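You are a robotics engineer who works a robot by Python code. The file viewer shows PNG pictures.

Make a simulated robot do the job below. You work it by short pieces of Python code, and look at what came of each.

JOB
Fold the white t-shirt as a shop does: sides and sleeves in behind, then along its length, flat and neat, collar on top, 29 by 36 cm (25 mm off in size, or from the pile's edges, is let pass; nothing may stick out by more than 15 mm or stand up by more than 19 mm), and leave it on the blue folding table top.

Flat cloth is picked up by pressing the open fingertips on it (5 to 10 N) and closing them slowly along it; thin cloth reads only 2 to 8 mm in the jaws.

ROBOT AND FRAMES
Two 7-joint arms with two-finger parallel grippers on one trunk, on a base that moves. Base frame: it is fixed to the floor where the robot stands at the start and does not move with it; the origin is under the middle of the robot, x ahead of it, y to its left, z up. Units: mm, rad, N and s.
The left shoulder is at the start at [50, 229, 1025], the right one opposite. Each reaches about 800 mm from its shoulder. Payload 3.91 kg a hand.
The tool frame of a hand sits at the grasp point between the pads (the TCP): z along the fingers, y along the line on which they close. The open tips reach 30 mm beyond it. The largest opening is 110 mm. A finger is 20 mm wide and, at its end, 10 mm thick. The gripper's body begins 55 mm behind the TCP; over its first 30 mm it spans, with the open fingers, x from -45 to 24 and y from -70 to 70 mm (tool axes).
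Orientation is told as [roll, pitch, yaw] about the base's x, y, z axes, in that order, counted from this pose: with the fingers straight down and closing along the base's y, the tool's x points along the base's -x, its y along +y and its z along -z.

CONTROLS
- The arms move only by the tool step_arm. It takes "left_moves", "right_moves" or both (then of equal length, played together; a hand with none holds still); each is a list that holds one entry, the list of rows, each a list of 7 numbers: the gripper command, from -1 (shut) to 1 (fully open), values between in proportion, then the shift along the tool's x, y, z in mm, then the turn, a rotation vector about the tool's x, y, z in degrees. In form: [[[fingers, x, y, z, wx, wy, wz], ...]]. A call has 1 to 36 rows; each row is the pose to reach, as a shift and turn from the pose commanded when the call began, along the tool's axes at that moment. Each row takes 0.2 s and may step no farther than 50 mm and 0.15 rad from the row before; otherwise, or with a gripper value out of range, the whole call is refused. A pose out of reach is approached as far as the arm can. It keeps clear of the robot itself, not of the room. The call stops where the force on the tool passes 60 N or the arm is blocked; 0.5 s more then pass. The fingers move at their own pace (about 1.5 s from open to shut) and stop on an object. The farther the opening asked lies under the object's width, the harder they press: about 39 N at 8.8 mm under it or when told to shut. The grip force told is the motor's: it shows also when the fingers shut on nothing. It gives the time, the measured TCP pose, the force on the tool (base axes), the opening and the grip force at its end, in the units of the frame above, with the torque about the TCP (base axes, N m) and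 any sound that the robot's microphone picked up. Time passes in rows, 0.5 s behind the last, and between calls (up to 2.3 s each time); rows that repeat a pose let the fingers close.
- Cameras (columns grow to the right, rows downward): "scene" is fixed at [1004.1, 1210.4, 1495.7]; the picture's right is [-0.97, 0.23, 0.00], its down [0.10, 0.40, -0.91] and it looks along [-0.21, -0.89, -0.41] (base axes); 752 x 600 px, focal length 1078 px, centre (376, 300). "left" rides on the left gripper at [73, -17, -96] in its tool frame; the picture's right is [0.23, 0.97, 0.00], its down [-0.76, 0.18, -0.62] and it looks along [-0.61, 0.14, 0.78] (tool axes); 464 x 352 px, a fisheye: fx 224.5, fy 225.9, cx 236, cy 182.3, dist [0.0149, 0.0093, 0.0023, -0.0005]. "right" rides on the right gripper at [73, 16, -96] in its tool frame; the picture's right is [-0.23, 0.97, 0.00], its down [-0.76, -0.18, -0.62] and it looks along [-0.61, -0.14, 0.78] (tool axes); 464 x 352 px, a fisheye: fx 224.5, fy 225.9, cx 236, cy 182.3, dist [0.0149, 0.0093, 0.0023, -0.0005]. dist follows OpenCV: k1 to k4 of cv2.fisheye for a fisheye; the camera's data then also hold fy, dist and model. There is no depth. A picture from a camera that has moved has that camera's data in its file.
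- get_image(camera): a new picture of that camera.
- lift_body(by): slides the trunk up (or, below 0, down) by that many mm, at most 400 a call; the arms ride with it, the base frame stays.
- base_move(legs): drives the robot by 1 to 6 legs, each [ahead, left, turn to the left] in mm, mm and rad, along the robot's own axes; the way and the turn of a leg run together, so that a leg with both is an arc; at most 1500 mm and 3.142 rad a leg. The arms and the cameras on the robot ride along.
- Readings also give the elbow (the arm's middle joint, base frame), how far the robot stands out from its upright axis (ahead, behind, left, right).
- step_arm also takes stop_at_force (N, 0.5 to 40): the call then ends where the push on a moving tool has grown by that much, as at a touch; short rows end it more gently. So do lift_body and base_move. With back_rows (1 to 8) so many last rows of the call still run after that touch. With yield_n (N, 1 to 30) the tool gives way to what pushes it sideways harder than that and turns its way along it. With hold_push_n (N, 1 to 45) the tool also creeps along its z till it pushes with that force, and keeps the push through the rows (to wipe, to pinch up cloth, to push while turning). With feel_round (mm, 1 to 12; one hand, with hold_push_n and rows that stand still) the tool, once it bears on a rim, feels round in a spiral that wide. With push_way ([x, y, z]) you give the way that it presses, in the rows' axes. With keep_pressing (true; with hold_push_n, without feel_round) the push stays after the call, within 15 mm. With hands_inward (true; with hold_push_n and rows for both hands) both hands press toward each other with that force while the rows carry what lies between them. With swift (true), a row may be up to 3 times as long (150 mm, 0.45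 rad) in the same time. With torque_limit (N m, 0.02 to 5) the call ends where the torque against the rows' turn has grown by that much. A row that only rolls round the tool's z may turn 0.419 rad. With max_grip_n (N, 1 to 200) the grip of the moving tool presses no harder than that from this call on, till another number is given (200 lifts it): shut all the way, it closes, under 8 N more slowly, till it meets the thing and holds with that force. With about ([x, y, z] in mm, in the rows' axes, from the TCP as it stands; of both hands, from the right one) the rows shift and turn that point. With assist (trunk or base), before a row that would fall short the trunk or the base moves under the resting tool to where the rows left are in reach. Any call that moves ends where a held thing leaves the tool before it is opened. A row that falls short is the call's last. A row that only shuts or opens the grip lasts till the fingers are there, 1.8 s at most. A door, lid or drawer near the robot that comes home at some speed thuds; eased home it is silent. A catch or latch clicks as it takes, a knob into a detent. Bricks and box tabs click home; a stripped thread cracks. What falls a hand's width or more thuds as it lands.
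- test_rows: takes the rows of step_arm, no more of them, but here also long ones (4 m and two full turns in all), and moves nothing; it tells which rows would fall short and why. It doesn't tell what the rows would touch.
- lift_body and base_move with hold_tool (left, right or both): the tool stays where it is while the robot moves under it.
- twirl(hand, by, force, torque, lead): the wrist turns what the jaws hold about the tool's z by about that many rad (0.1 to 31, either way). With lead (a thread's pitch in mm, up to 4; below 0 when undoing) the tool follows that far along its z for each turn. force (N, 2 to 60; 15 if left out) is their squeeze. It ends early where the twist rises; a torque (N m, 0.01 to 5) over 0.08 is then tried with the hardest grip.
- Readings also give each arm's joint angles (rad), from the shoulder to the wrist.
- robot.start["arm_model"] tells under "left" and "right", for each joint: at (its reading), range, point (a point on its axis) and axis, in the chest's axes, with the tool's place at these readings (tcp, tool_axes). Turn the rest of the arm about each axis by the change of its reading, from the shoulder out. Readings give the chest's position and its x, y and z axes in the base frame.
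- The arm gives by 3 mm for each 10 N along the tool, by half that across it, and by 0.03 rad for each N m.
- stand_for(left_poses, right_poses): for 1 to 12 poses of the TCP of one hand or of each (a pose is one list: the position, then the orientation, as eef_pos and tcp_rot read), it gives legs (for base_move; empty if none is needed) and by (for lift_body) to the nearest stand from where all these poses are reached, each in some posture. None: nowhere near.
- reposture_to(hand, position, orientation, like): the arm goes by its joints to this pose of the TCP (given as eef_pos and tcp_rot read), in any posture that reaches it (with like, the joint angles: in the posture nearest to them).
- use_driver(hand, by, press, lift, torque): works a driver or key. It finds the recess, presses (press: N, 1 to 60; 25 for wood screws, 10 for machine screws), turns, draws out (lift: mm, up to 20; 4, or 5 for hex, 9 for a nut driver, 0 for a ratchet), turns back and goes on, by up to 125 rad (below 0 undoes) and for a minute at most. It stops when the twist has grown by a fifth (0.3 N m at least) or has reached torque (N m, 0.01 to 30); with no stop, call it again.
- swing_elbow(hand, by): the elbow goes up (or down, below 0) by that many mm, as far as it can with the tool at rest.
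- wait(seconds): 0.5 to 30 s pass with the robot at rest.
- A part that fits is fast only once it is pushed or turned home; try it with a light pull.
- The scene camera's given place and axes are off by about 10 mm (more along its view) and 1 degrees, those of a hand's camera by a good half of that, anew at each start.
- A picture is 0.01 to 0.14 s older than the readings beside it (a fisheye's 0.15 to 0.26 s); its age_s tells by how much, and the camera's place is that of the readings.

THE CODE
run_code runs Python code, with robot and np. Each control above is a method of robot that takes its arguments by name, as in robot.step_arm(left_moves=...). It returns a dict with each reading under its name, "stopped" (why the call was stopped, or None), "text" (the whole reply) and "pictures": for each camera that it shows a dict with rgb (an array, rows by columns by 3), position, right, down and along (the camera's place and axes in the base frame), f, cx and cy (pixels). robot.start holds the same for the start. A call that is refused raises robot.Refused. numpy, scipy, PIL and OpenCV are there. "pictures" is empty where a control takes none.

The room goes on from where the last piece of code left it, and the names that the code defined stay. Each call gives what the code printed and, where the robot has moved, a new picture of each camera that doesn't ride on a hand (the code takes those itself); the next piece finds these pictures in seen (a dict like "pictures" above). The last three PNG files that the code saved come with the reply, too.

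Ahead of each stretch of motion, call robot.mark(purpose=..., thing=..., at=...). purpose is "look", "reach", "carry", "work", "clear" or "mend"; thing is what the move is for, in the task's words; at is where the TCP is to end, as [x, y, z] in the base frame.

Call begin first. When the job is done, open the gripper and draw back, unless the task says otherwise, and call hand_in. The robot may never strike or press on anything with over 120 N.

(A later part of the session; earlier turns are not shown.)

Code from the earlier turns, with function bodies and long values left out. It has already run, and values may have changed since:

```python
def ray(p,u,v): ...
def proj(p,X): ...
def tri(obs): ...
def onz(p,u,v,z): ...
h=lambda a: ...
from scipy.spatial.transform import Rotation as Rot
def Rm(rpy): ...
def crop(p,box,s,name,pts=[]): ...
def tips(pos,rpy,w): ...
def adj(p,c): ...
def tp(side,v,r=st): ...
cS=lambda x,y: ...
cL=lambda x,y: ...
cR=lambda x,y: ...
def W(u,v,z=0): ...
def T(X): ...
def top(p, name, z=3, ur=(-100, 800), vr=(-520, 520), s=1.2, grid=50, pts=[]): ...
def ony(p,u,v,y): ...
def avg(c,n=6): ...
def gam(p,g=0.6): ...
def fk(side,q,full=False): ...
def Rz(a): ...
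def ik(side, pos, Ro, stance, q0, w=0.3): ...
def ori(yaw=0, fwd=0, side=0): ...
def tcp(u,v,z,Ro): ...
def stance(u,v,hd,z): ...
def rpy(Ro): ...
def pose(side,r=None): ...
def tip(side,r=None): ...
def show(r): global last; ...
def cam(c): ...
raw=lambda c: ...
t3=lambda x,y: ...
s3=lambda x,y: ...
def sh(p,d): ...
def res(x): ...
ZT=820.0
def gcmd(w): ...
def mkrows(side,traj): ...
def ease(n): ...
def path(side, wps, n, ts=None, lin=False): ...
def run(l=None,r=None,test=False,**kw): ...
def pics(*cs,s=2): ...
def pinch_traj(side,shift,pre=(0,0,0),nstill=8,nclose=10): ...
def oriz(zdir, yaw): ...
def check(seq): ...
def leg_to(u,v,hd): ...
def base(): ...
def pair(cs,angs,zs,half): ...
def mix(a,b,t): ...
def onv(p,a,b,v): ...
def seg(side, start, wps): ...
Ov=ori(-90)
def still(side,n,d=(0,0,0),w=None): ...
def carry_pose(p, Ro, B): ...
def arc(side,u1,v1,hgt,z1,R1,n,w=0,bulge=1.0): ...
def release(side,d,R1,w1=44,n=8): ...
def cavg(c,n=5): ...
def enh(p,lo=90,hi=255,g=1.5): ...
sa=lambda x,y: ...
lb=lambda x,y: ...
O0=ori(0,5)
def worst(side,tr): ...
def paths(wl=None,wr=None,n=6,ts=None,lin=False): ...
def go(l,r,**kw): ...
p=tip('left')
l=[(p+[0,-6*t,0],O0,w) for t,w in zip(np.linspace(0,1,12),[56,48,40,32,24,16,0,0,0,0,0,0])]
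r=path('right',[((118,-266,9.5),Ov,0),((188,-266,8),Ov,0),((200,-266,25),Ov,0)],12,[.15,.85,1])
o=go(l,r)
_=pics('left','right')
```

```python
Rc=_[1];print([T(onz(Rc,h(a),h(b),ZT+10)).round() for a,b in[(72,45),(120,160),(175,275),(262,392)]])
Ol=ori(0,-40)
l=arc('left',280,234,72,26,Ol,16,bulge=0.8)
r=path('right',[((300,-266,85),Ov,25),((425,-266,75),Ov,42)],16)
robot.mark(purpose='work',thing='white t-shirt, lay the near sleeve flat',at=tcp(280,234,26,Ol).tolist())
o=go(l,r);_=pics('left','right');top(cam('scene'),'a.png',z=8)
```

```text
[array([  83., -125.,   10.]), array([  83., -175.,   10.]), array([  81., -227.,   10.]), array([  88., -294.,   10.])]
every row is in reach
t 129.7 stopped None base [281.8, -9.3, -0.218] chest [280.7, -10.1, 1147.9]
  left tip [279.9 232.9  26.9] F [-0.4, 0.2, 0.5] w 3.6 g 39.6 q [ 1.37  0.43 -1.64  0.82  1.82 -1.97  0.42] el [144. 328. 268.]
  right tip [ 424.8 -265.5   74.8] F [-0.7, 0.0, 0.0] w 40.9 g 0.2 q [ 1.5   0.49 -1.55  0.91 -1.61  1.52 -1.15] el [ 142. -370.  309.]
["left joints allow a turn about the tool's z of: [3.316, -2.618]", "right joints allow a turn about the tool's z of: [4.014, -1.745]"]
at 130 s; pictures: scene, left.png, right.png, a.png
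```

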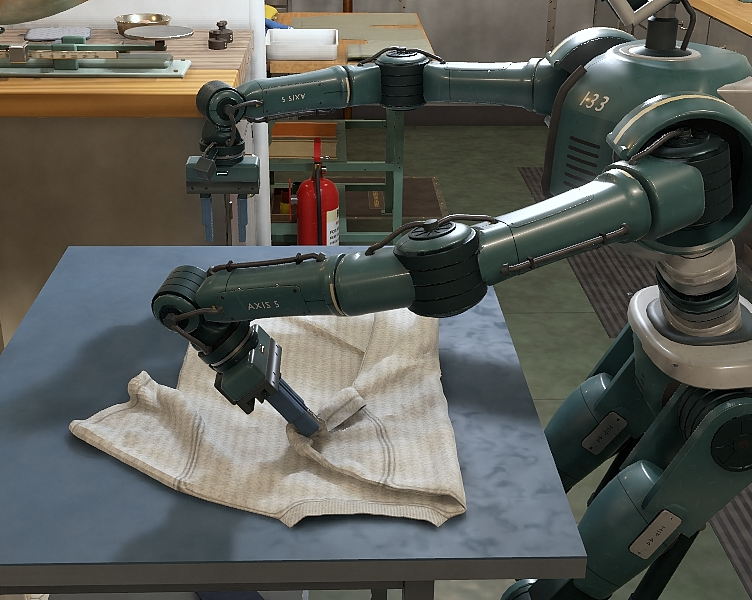

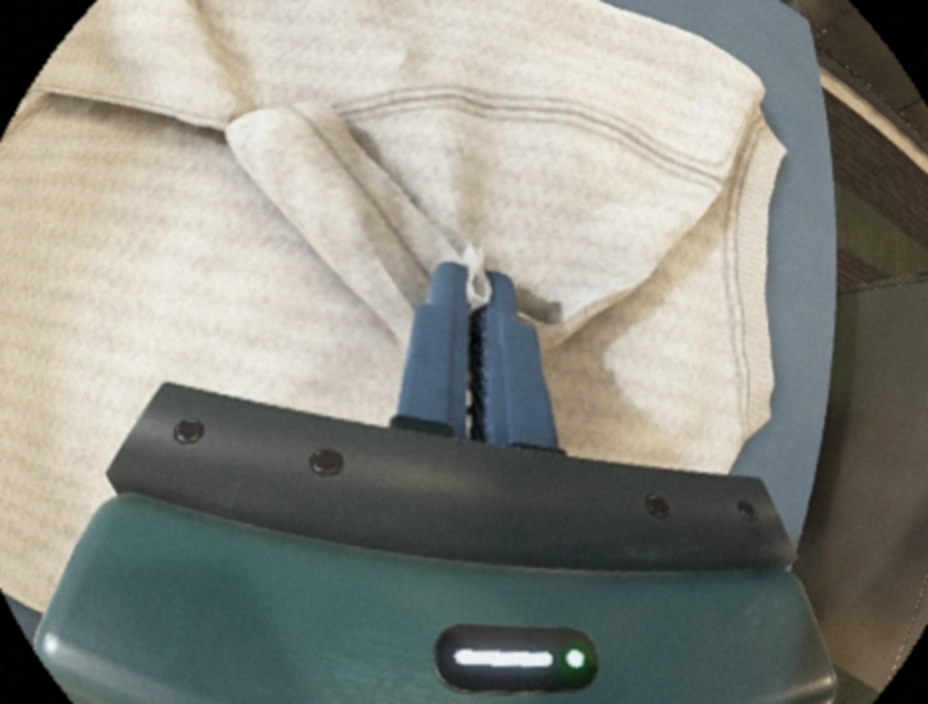

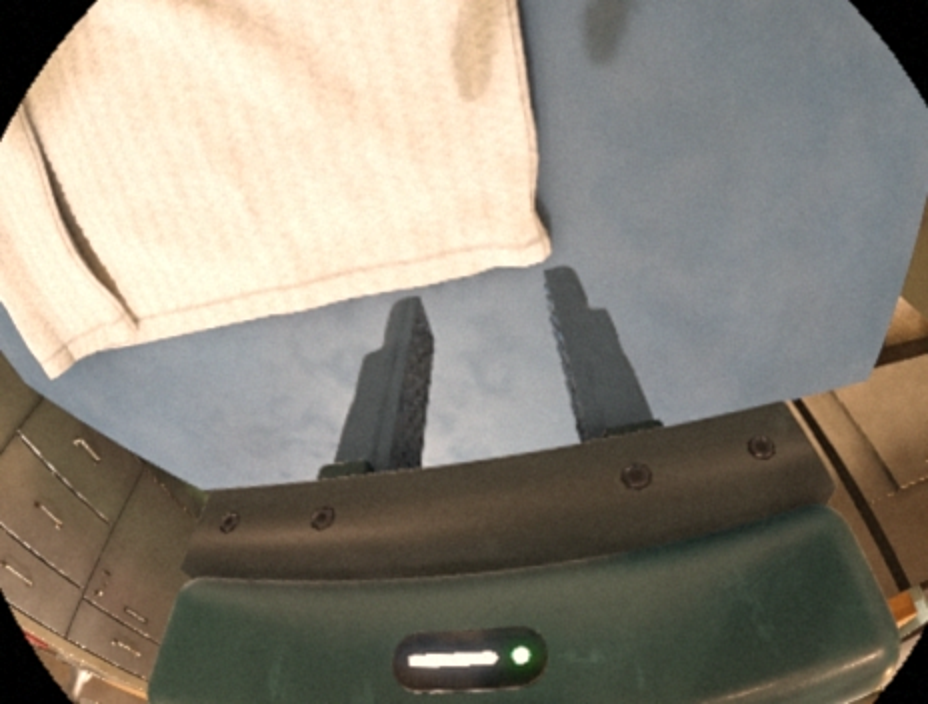

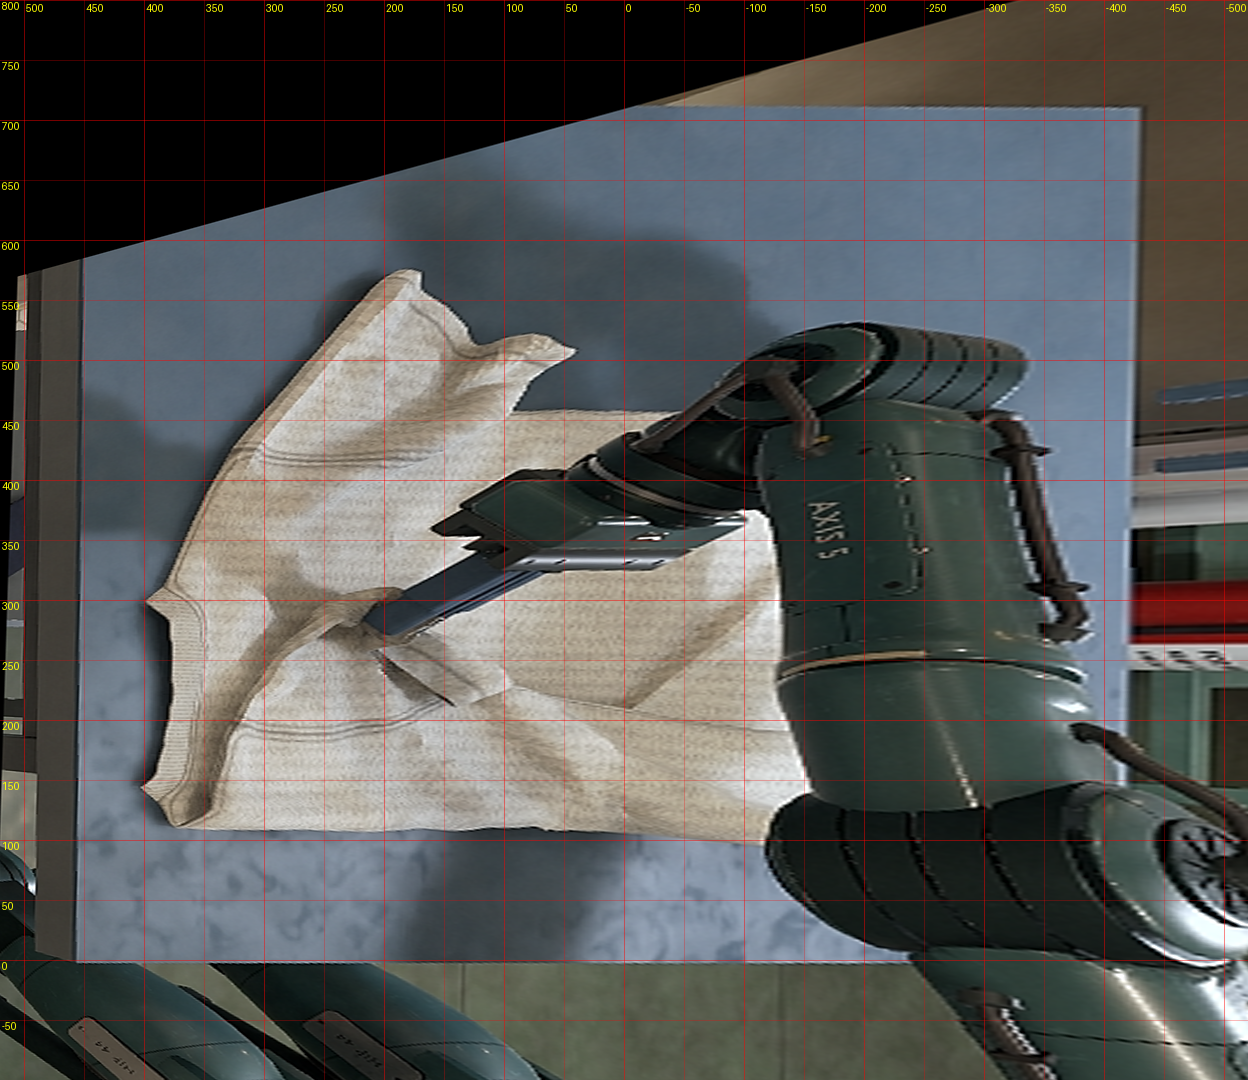

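```python
Ol=ori(0,-36)
l,_n=paths([((225,238,95),Ol,0),((130,242,150),ori(0,-32),0),((35,244,150),ori(0,-28),0)],None,12)
robot.mark(purpose='mend',thing='white t-shirt, near fold rolled too far in',at=tcp(35,244,150,Ol).tolist())
o=go(l,None);_=pics('left');top(cam('scene'),'a.png',z=8)
```

```text
every row is in reach
t 132.5 stopped None base [281.8, -9.3, -0.218] chest [280.5, -10.0, 1146.7]
  left tip [ 35.8 245.1 149.9] F [0.0, 0.4, -0.1] w 3.6 g 39.2 q [ 1.76  1.22 -1.71  2.32  2.08 -1.78  1.13] el [-17. 502. 347.]
  right tip [ 424.4 -265.6   75.1] F [-0.6, 0.4, 0.1] w 40.9 g 0.0 q [ 1.51  0.49 -1.55  0.92 -1.61  1.52 -1.15] el [ 142. -370.  309.]
["left joints allow a turn about the tool's z of: [4.189, -1.92]"]
at 133 s; pictures: scene, left.png, a.png
```

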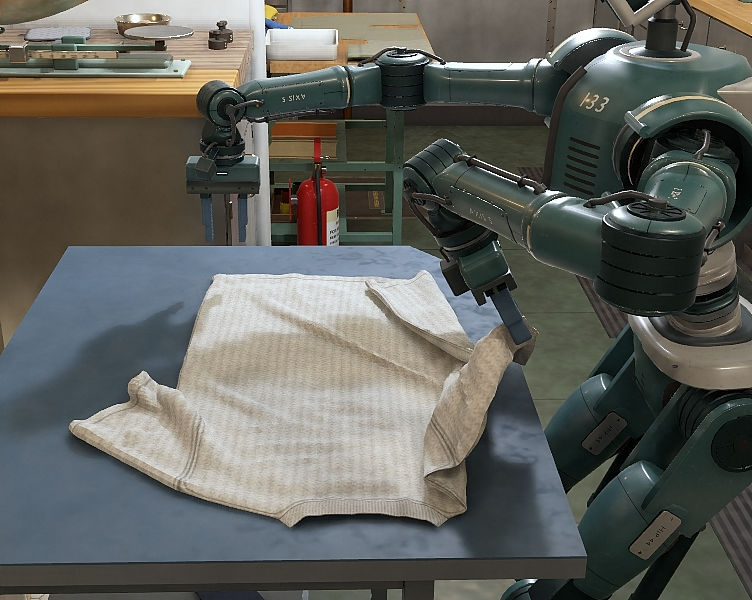

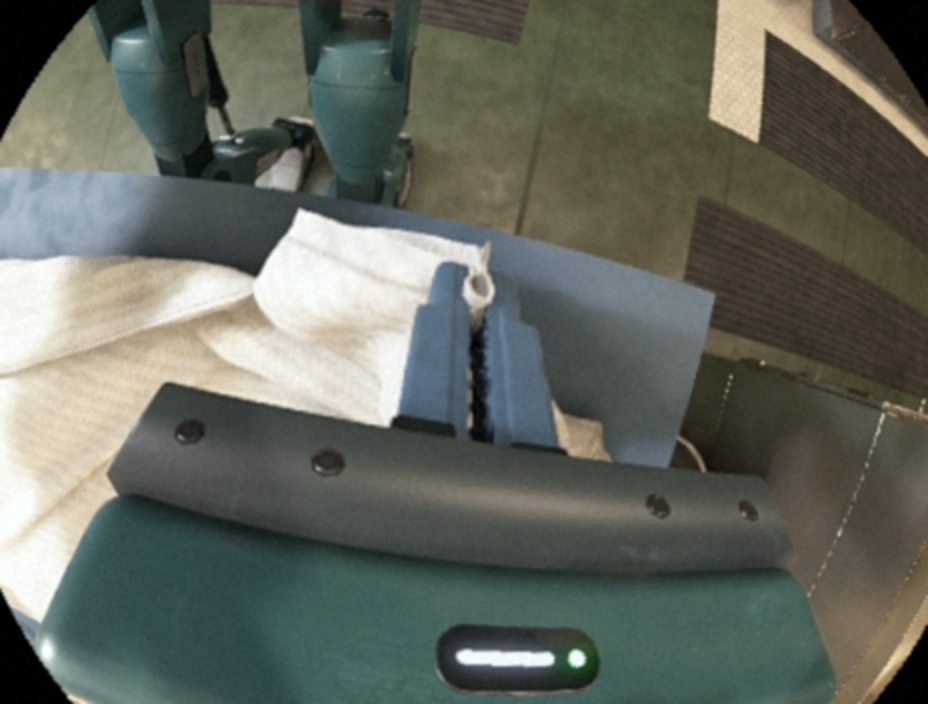

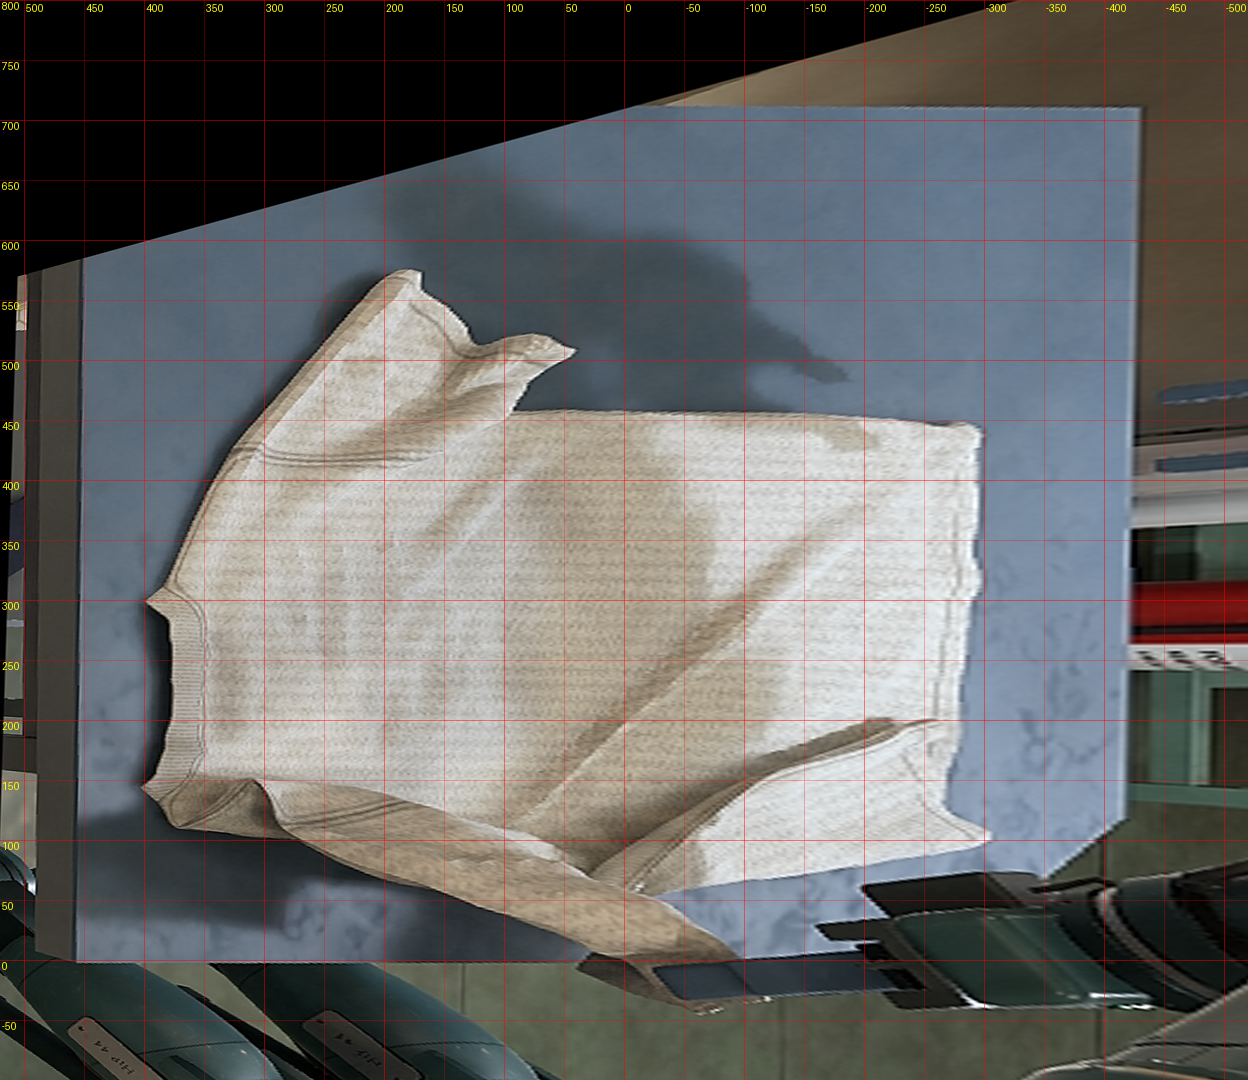

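```python
Sc=cavg('scene');Rc=cavg('right')
crop(enh(Sc,60,250,1.3),(340,255,480,375),7,'a.png');crop(enh(Rc,100),(0,0,200,230),4,'b.png')
```

```text
at 133 s; pictures: a.png, b.png
```

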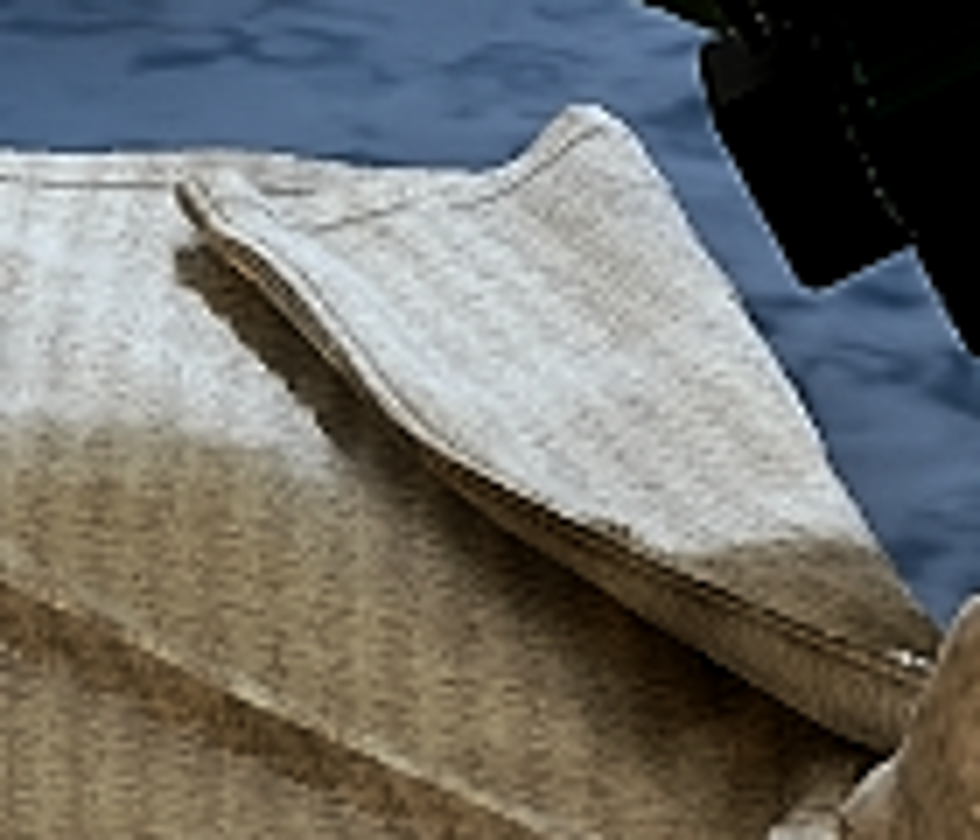

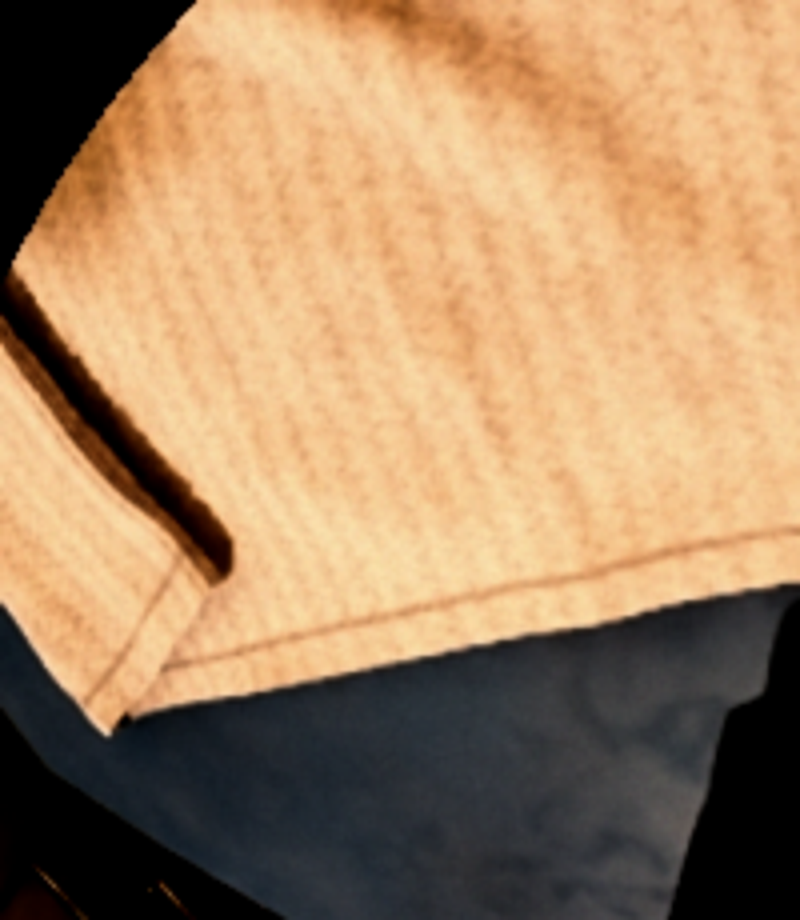

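```python
sa=lambda x,y:(340+x/7-.5,255+y/7-.5);rb=lambda x,y:(x/4-.5,y/4-.5)
X,e=tri([(Sc,*sa(180,186)),(Rc,*rb(215,583))]);print('corner',T(X).round(),np.array(e).ravel())
X,e=tri([(Sc,*sa(590,105)),(Rc,*rb(105,735))]);print('fold',T(X).round(),np.array(e).ravel())
def curve3d(pa,A,pb,Bc):
    # points of polyline A in picture pa, matched to polyline Bc in picture pb
    Bc=np.array(Bc,float);t=np.linspace(0,len(Bc)-1,200);Bi=np.c_[np.interp(t,range(len(Bc)),Bc[:,0]),np.interp(t,range(len(Bc)),Bc[:,1])]
    for a in A:
        best=min(((np.abs(np.array(tri([(pa,*a),(pb,*b)])[1])).sum(),i) for i,b in enumerate(Bi)))
        print(T(tri([(pa,*a),(pb,*Bi[best[1]])])[0]).round(),round(best[0],1))
curve3d(Rc,[rb(190,545),rb(130,480),rb(60,395),rb(10,335)],Sc,[sa(180,186),sa(205,225),sa(265,270),sa(330,340),sa(420,440),sa(560,520),sa(700,590)])
```

```text
corner [ 203. -233.   16.] [-1.3  1.9 -1.7  2.4]
fold [ 107. -262.   23.] [-0.6  1.4 -0.8  1.4]
[ 163. -223.  -20.] 0.0
[ 155. -192.  -18.] 0.0
[ 152. -154.   -9.] 3.0
[ 155. -129.    1.] 5.7
at 133 s; pictures: none, as the robot has not moved
```

```python
Or=ori(-74,0,-44);n_=np.array([np.cos(np.radians(16)),np.sin(np.radians(16)),0]);e_=np.array([197,-214,0.])
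_l,r=paths(None,[(e_+n_*45+[0,0,55],ori(-77,0,-36),32),(e_+n_*6+[0,0,20],Or,30)],12,[.7,1])
robot.mark(purpose='mend',thing='white t-shirt, take the near flap by its hem corner',at=tcp(175,-220,19,Or).tolist())
o=go(None,r);_=pics('right',s=3)
```

```text
every row is in reach
t 135.7 stopped None base [281.8, -9.3, -0.218] chest [280.8, -10.2, 1148.9]
  left tip [ 36.3 244.8 149.8] F [-0.1, 0.2, -0.3] w 3.6 g 39.1 q [ 1.78  1.22 -1.74  2.31  2.08 -1.77  1.12] el [-16. 501. 351.]
  right tip [ 203.1 -212.2   20.4] F [-0.3, 0.5, 0.9] w 31.9 g 0.1 q [ 1.48  0.44 -1.93  1.25 -1.15  1.84 -1.06] el [ 146. -358.  295.]
["right joints allow a turn about the tool's z of: [4.189, -1.92]"]
at 136 s; pictures: scene, right.png
```

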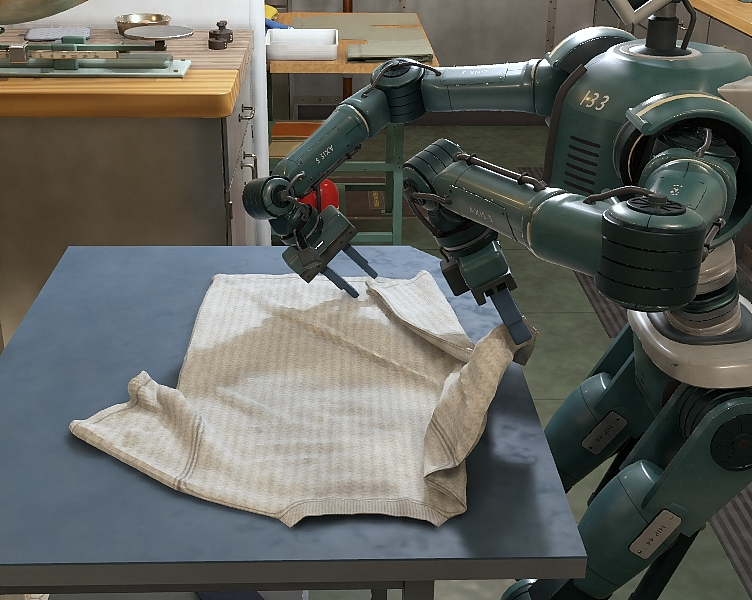

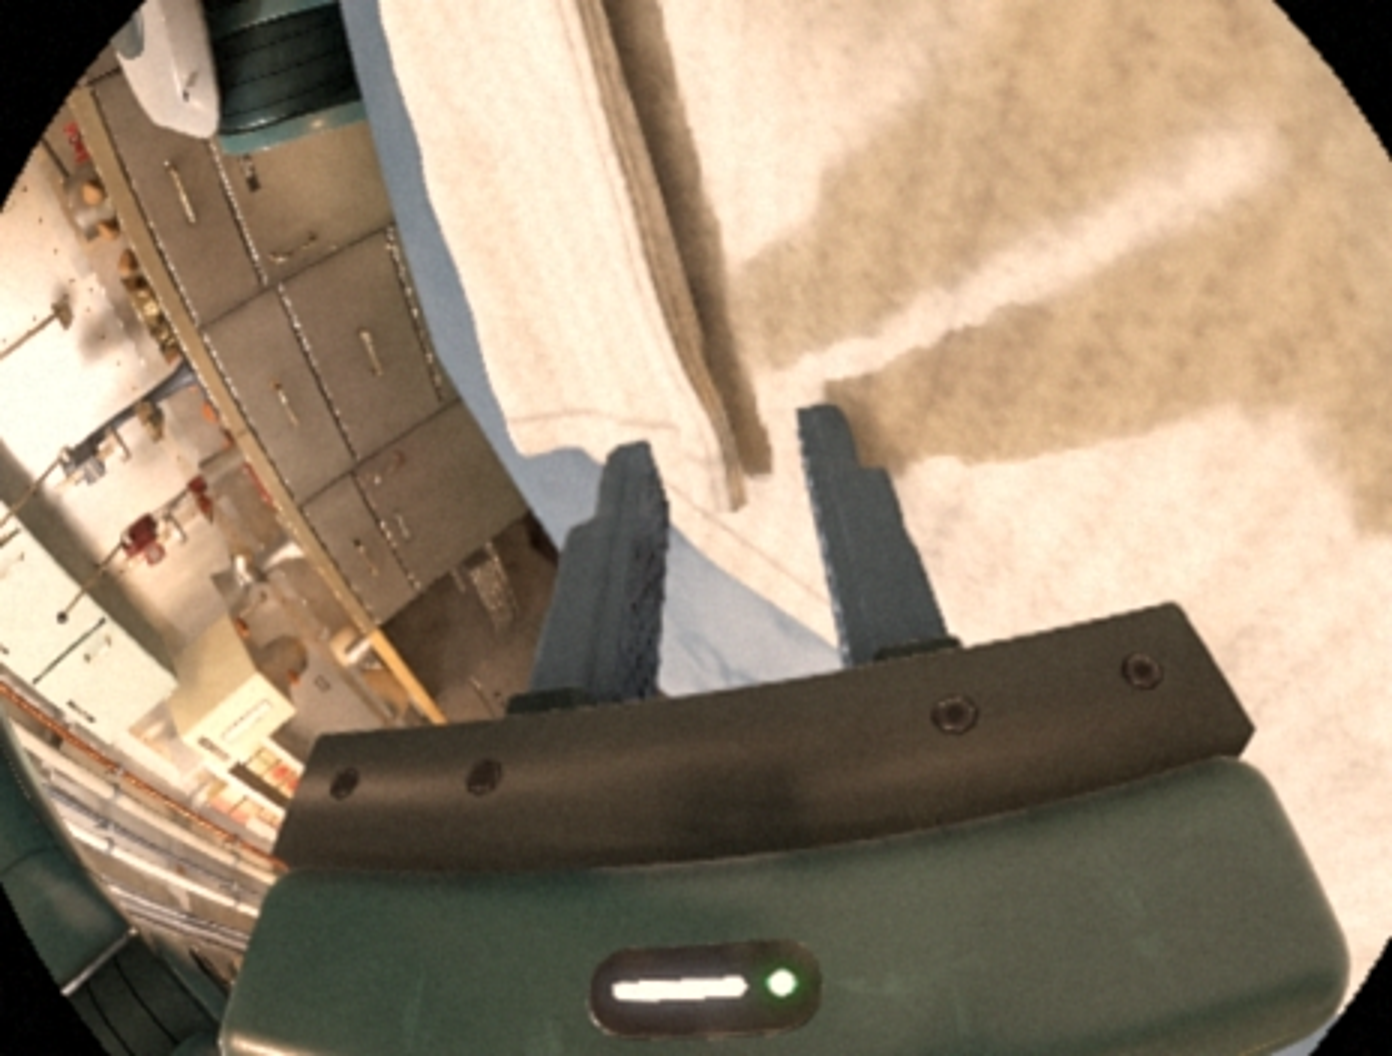

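```python
p=tip('right');r=path('right',[(p-n_*27+[0,0,1.2],Or,30)],5)
q=r[-1][0];r+=[(q+[0,0,-1],Or,22),(q+[0,0,-2.5],Or,14),(q+[0,0,-4],Or,0),(q+[0,0,-4],Or,0),(q+[0,0,-4],Or,0)]
o=go(None,r);_=pics('right',s=3)
```

```text
every row is in reach
t 138.7 stopped None base [281.8, -9.3, -0.218] chest [280.7, -10.1, 1148.9]
  left tip [ 36.2 244.9 150. ] F [-0.1, 0.4, -0.4] w 3.6 g 39.2 q [ 1.78  1.22 -1.74  2.31  2.08 -1.77  1.12] el [-16. 501. 351.]
  right tip [ 177.4 -220.1   17.7] F [-0.7, 0.4, 0.1] w 1.7 g 38.9 q [ 1.48  0.52 -1.93  1.4  -1.16  1.8  -1.  ] el [ 136. -380.  297.]
["right joints allow a turn about the tool's z of: [4.189, -2.094]"]
at 139 s; pictures: scene, right.png
```

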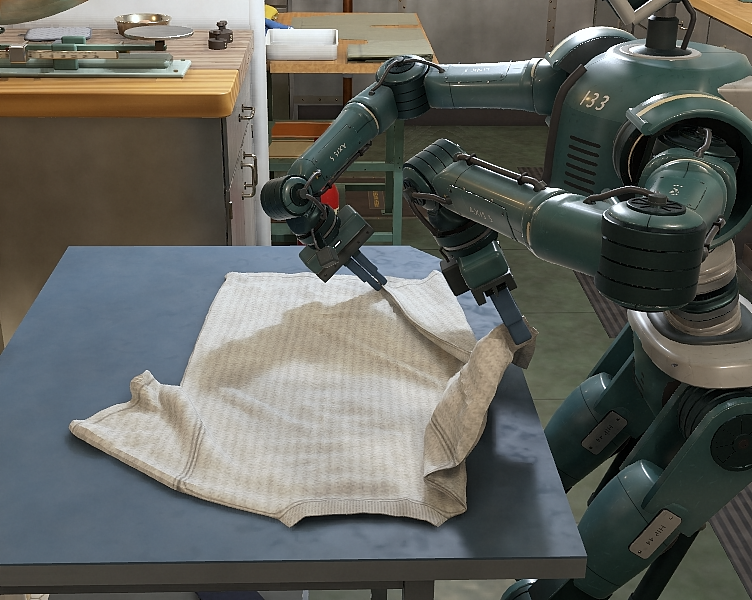

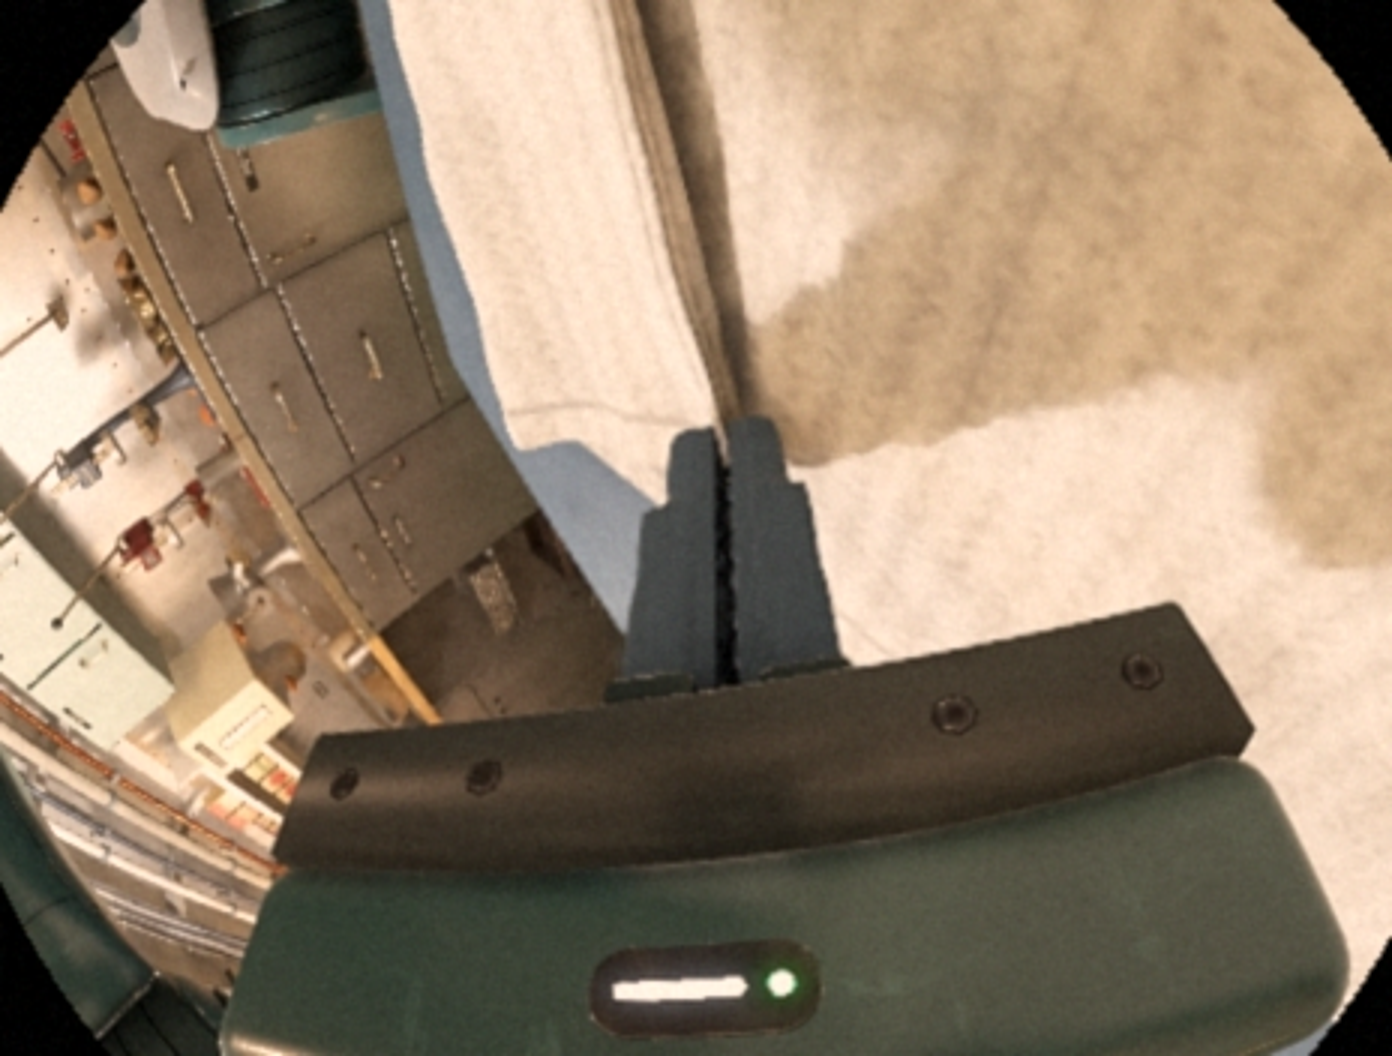

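```python
robot.mark(purpose='mend',thing='white t-shirt, open the near flap out flat',at=tcp(-150,246,35,ori(0,-30)).tolist())
o=robot.base_move(legs=[leg_to(-335,-12,0)],hold_tool='both');show(o);print(base())
wl=[((-15,246,135),ori(0,-30),0),((-85,247,90),ori(0,-32),0),((-150,248,35),ori(0,-33),0)]
wr=[((125,-245,75),ori(-82,0,-25),0),((35,-268,72),ori(-88,0,-5),0),((-45,-274,28),ori(-90,0,5),0)]
l,r=paths(wl,wr,16,[.33,.66,1])
o=go(l,r);_=pics('left','right');top(cam('scene'),'a.png',z=5)
```

```text
t 141.9 stopped None base [169.9, 14.8, -0.213] chest [170.4, 13.8, 1148.9]
  left tip [ 32.1 246.2 150.3] F [-0.1, 0.3, -0.3] w 3.6 g 39.0 q [ 1.72  0.99 -1.71  1.88  2.04 -1.84  0.93] el [-69. 465. 354.]
  right tip [ 173.9 -218.5   17. ] F [-0.7, 0.5, -0.2] w 1.7 g 38.9 q [ 1.41  0.16 -1.93  0.59 -1.23  1.98 -1.44] el [  52. -273.  273.]
[-303.1  -12.1    0.2]
right hand would fall short: row 15, 16 (row 15: joint 4 at its end (1 is at the shoulder); short by 14.0 mm and 0.035 rad; the last pose is in reach with the trunk moved by 50.0 mm; with assist the robot looks for a place from which the rows are in reach)
Traceback (most recent call last):
  File "code50", line 7, in <module>
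    o=go(l,r);_=pics('left','right');top(cam('scene'),'a.png',z=5)
  File "code42", line 14, in go
    if 'every row' not in o['text']: raise RuntimeError('not in reach')
                                     ^^^^^^^^^^^^^^^^^^^^^^^^^^^^^^^^^^
RuntimeError: not in reach
at 143 s; pictures: scene
```

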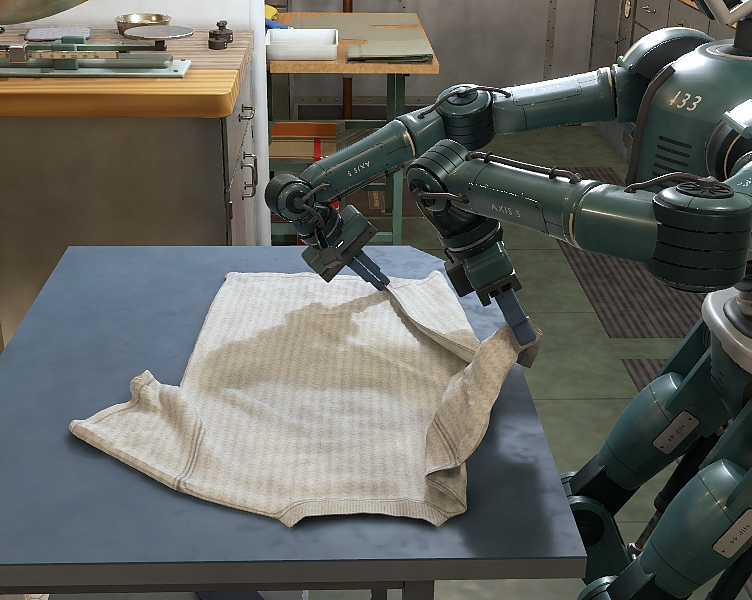

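```python
wl=[((-15,246,135),ori(0,-30),0),((-85,247,90),ori(0,-33),0),((-150,248,35),ori(0,-36),0)]
wr=[((125,-245,75),ori(-82,0,-25),0),((35,-268,72),ori(-88,0,-10),0),((-45,-274,30),ori(-90,0,-5),0)]
l,r=paths(wl,wr,16,[.33,.66,1])
o=go(l,r);_=pics('left','right');top(cam('scene'),'a.png',z=5)
```

```text
every row is in reach
t 144.9 stopped stopped in row 5 (right hand): the held thing left the tool; the commanded pose is now the measured one base [169.8, 14.8, -0.213] chest [170.5, 14.0, 1148.9]
  left tip [ -0.  245.5 141.2] F [0.1, 0.5, -0.4] w 3.6 g 39.1 q [ 1.7   1.05 -1.71  2.    2.04 -1.82  0.98] el [-85. 476. 348.]
  right tip [ 141.8 -238.2   68.6] F [-0.5, 0.3, -0.3] w 0.0 g 30.2 q [ 1.6   0.58 -1.85  1.32 -1.21  1.78 -1.03] el [  17. -395.  332.]
["left joints allow a turn about the tool's z of: [4.014, -2.094]", "right joints allow a turn about the tool's z of: [4.189, -1.92]", 'stopped in row 5 (right hand): the held thing left the tool; the commanded pose is now the measured one']
at 146 s; pictures: scene, left.png, right.png, a.png
```

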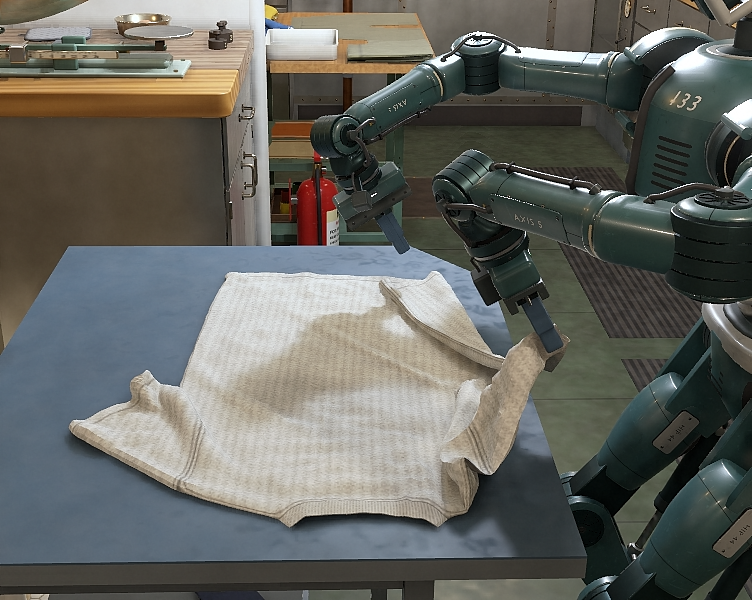

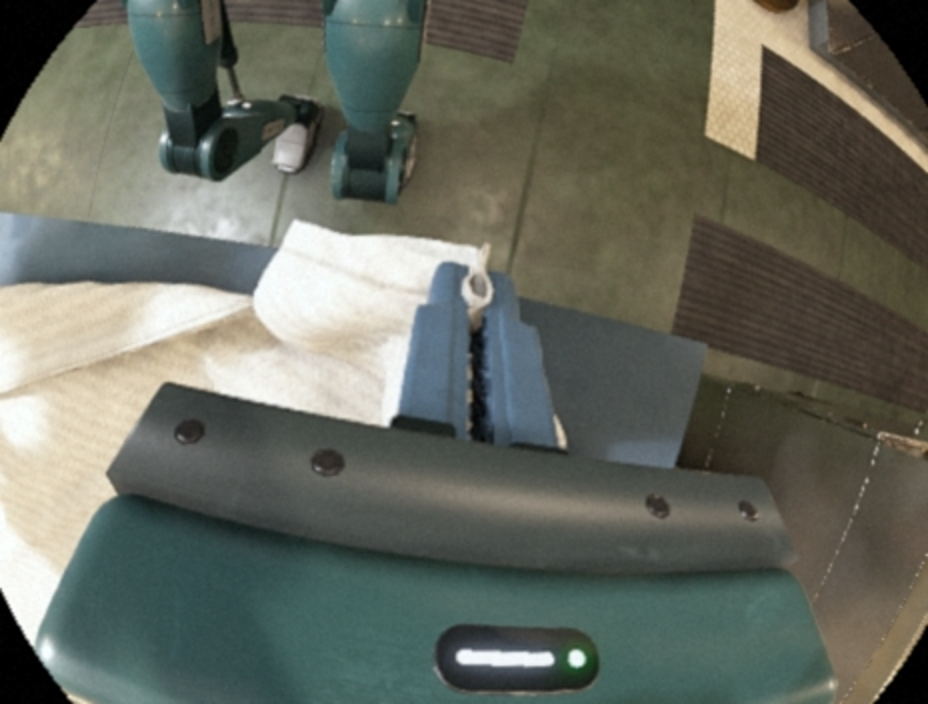

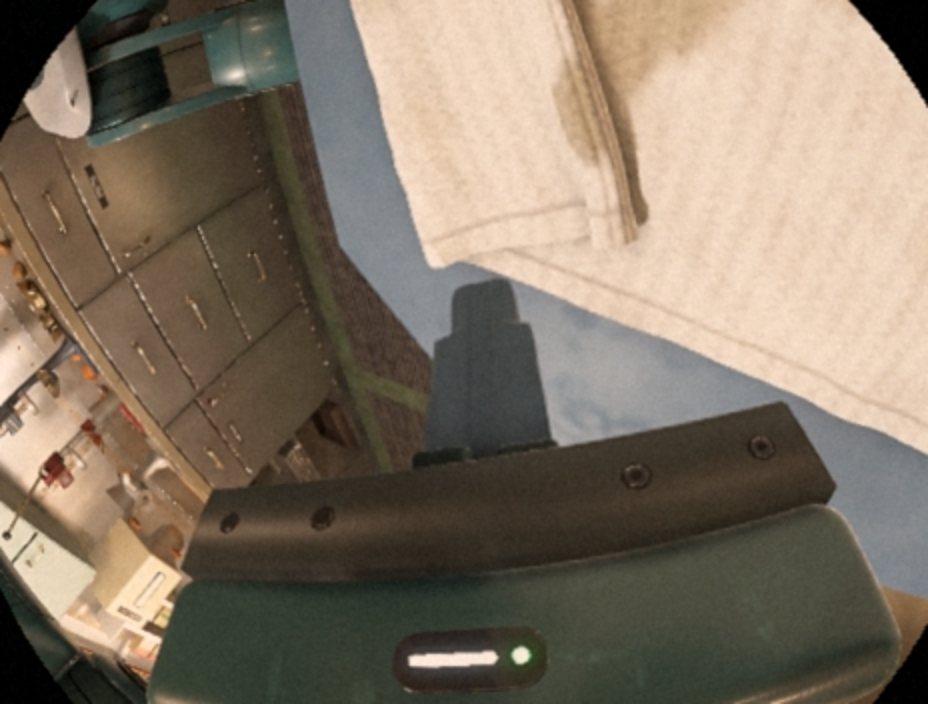

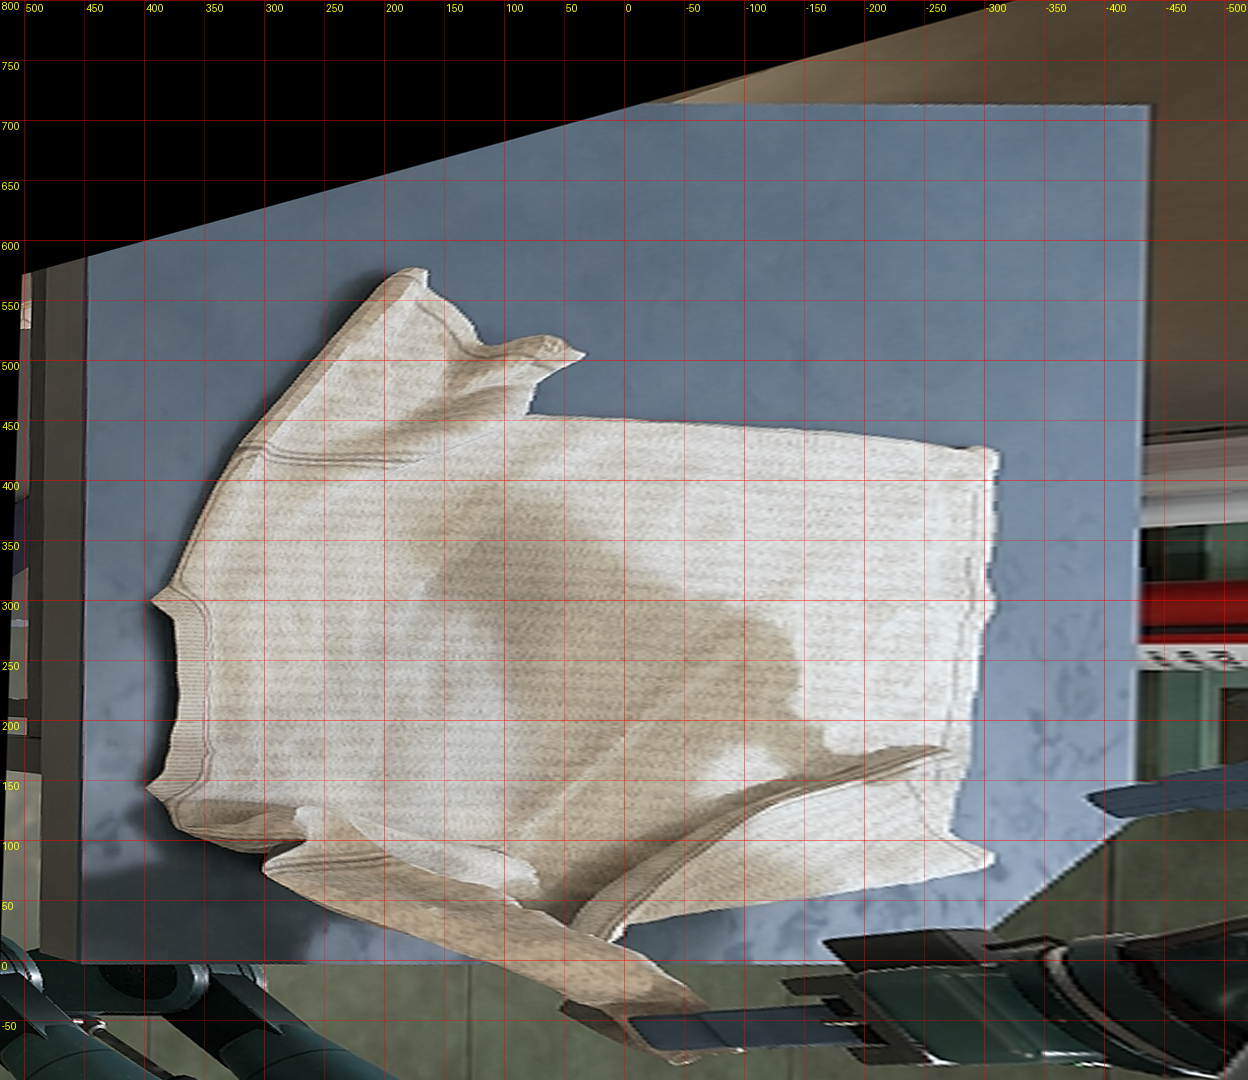

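```python
Rc=cavg('right');Sc=cavg('scene')
crop(enh(Sc,60,250,1.3),(360,255,480,355),8,'a.png');crop(enh(Rc,100),(190,0,360,160),5,'b.png')
X,e=tri([(Sc,379.5,281),(Rc,h(638),h(240))]);print('corner',T(X).round(),np.array(e).ravel())
print([T(onz(Rc,h(a),h(b),ZT+18)).round() for a,b in[(636,235),(625,170),(600,95),(568,0)]])
```

```text
corner [ 181. -227.   21.] [-1.2  0.2 -2.4 -0.4]
[array([ 181., -227.,   18.]), array([ 174., -202.,   18.]), array([ 164., -177.,   18.]), array([ 153., -145.,   18.])]
at 146 s; pictures: a.png, b.png
```

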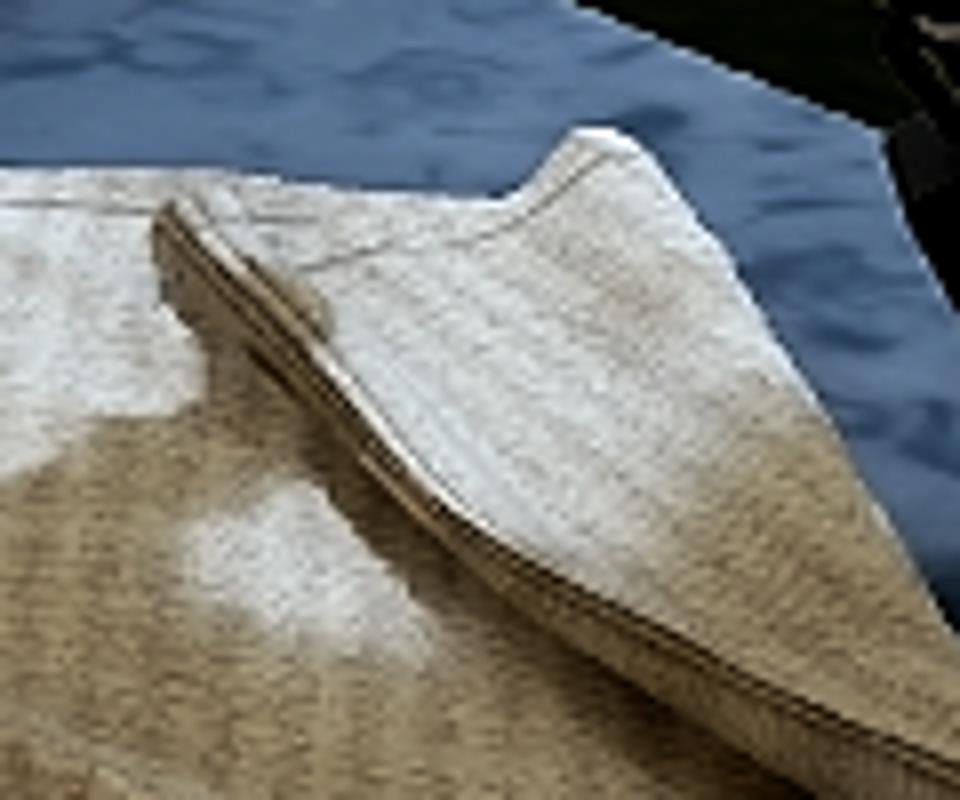

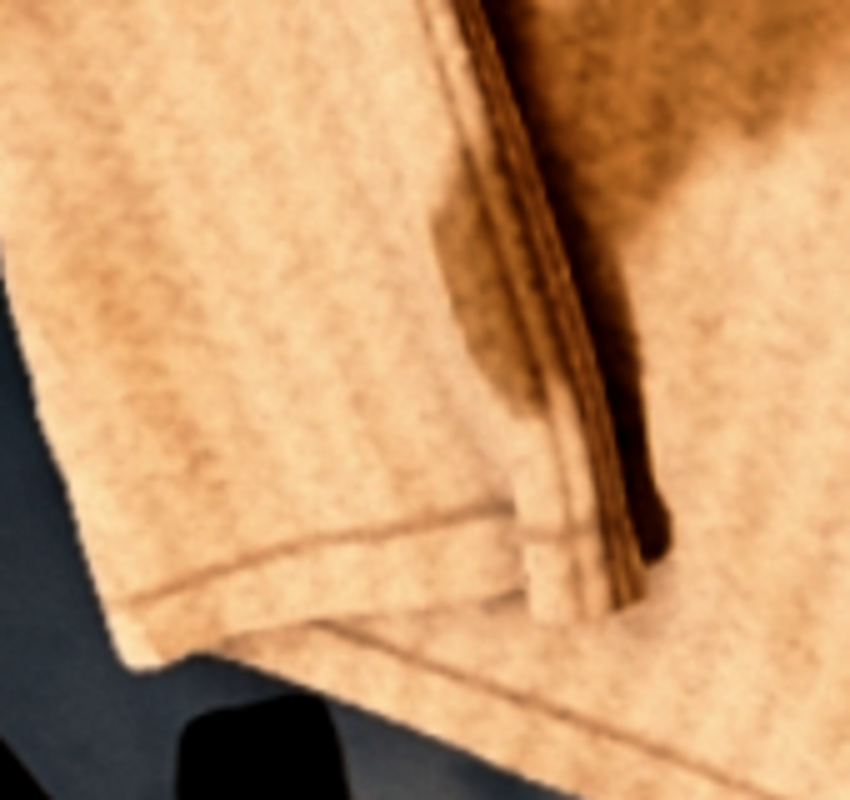

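```python
Or=ori(-73,0,6);n_=np.array([np.cos(np.radians(17)),np.sin(np.radians(17)),0]);c_=np.array([175.5,-208,0])-11*n_
_l,r=paths(None,[(c_+[0,0,48],ori(-74,0,2),44),(c_+[0,0,14],Or,44)],9,[.7,1])
robot.mark(purpose='mend',thing='white t-shirt, take the near flap by its hem corner again',at=tcp(145,-217,6,Or).tolist())
o=go(None,r)
tr=pinch_traj('right',-n_*20,(0,0,-3),nstill=5,nclose=7)
o=run(None,tr,hold_push_n=4);_=pics('right',s=3)
```

```text
every row is in reach
t 147.9 stopped None base [169.8, 14.8, -0.213] chest [170.1, 13.9, 1148.9]
  left tip [ -0.2 245.6 141.2] F [0.0, 0.3, -0.2] w 3.6 g 39.3 q [ 1.7   1.05 -1.71  2.    2.04 -1.82  0.98] el [-85. 476. 348.]
  right tip [ 164.6 -211.1   13.8] F [-0.4, 0.4, -0.2] w 44.2 g 0.0 q [ 1.55  0.82 -1.86  1.82 -1.74  1.2  -0.82] el [ -25. -453.  319.]
["right joints allow a turn about the tool's z of: [3.84, -2.094]"]
t 151.4 stopped None base [169.8, 14.8, -0.213] chest [169.9, 14.1, 1148.9]
  left tip [ -0.2 245.7 141.2] F [0.1, 0.3, -0.4] w 3.6 g 39.1 q [ 1.7   1.05 -1.71  2.    2.04 -1.82  0.98] el [-85. 476. 348.]
  right tip [ 147.9 -215.7    4.5] F [0.0, 0.0, 4.7] w 2.8 g 39.4 q [ 1.53  0.85 -1.87  1.88 -1.78  1.19 -0.79] el [ -33. -461.  315.]
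["right joints allow a turn about the tool's z of: [3.84, -2.094]"]
at 151 s; pictures: scene, right.png
```

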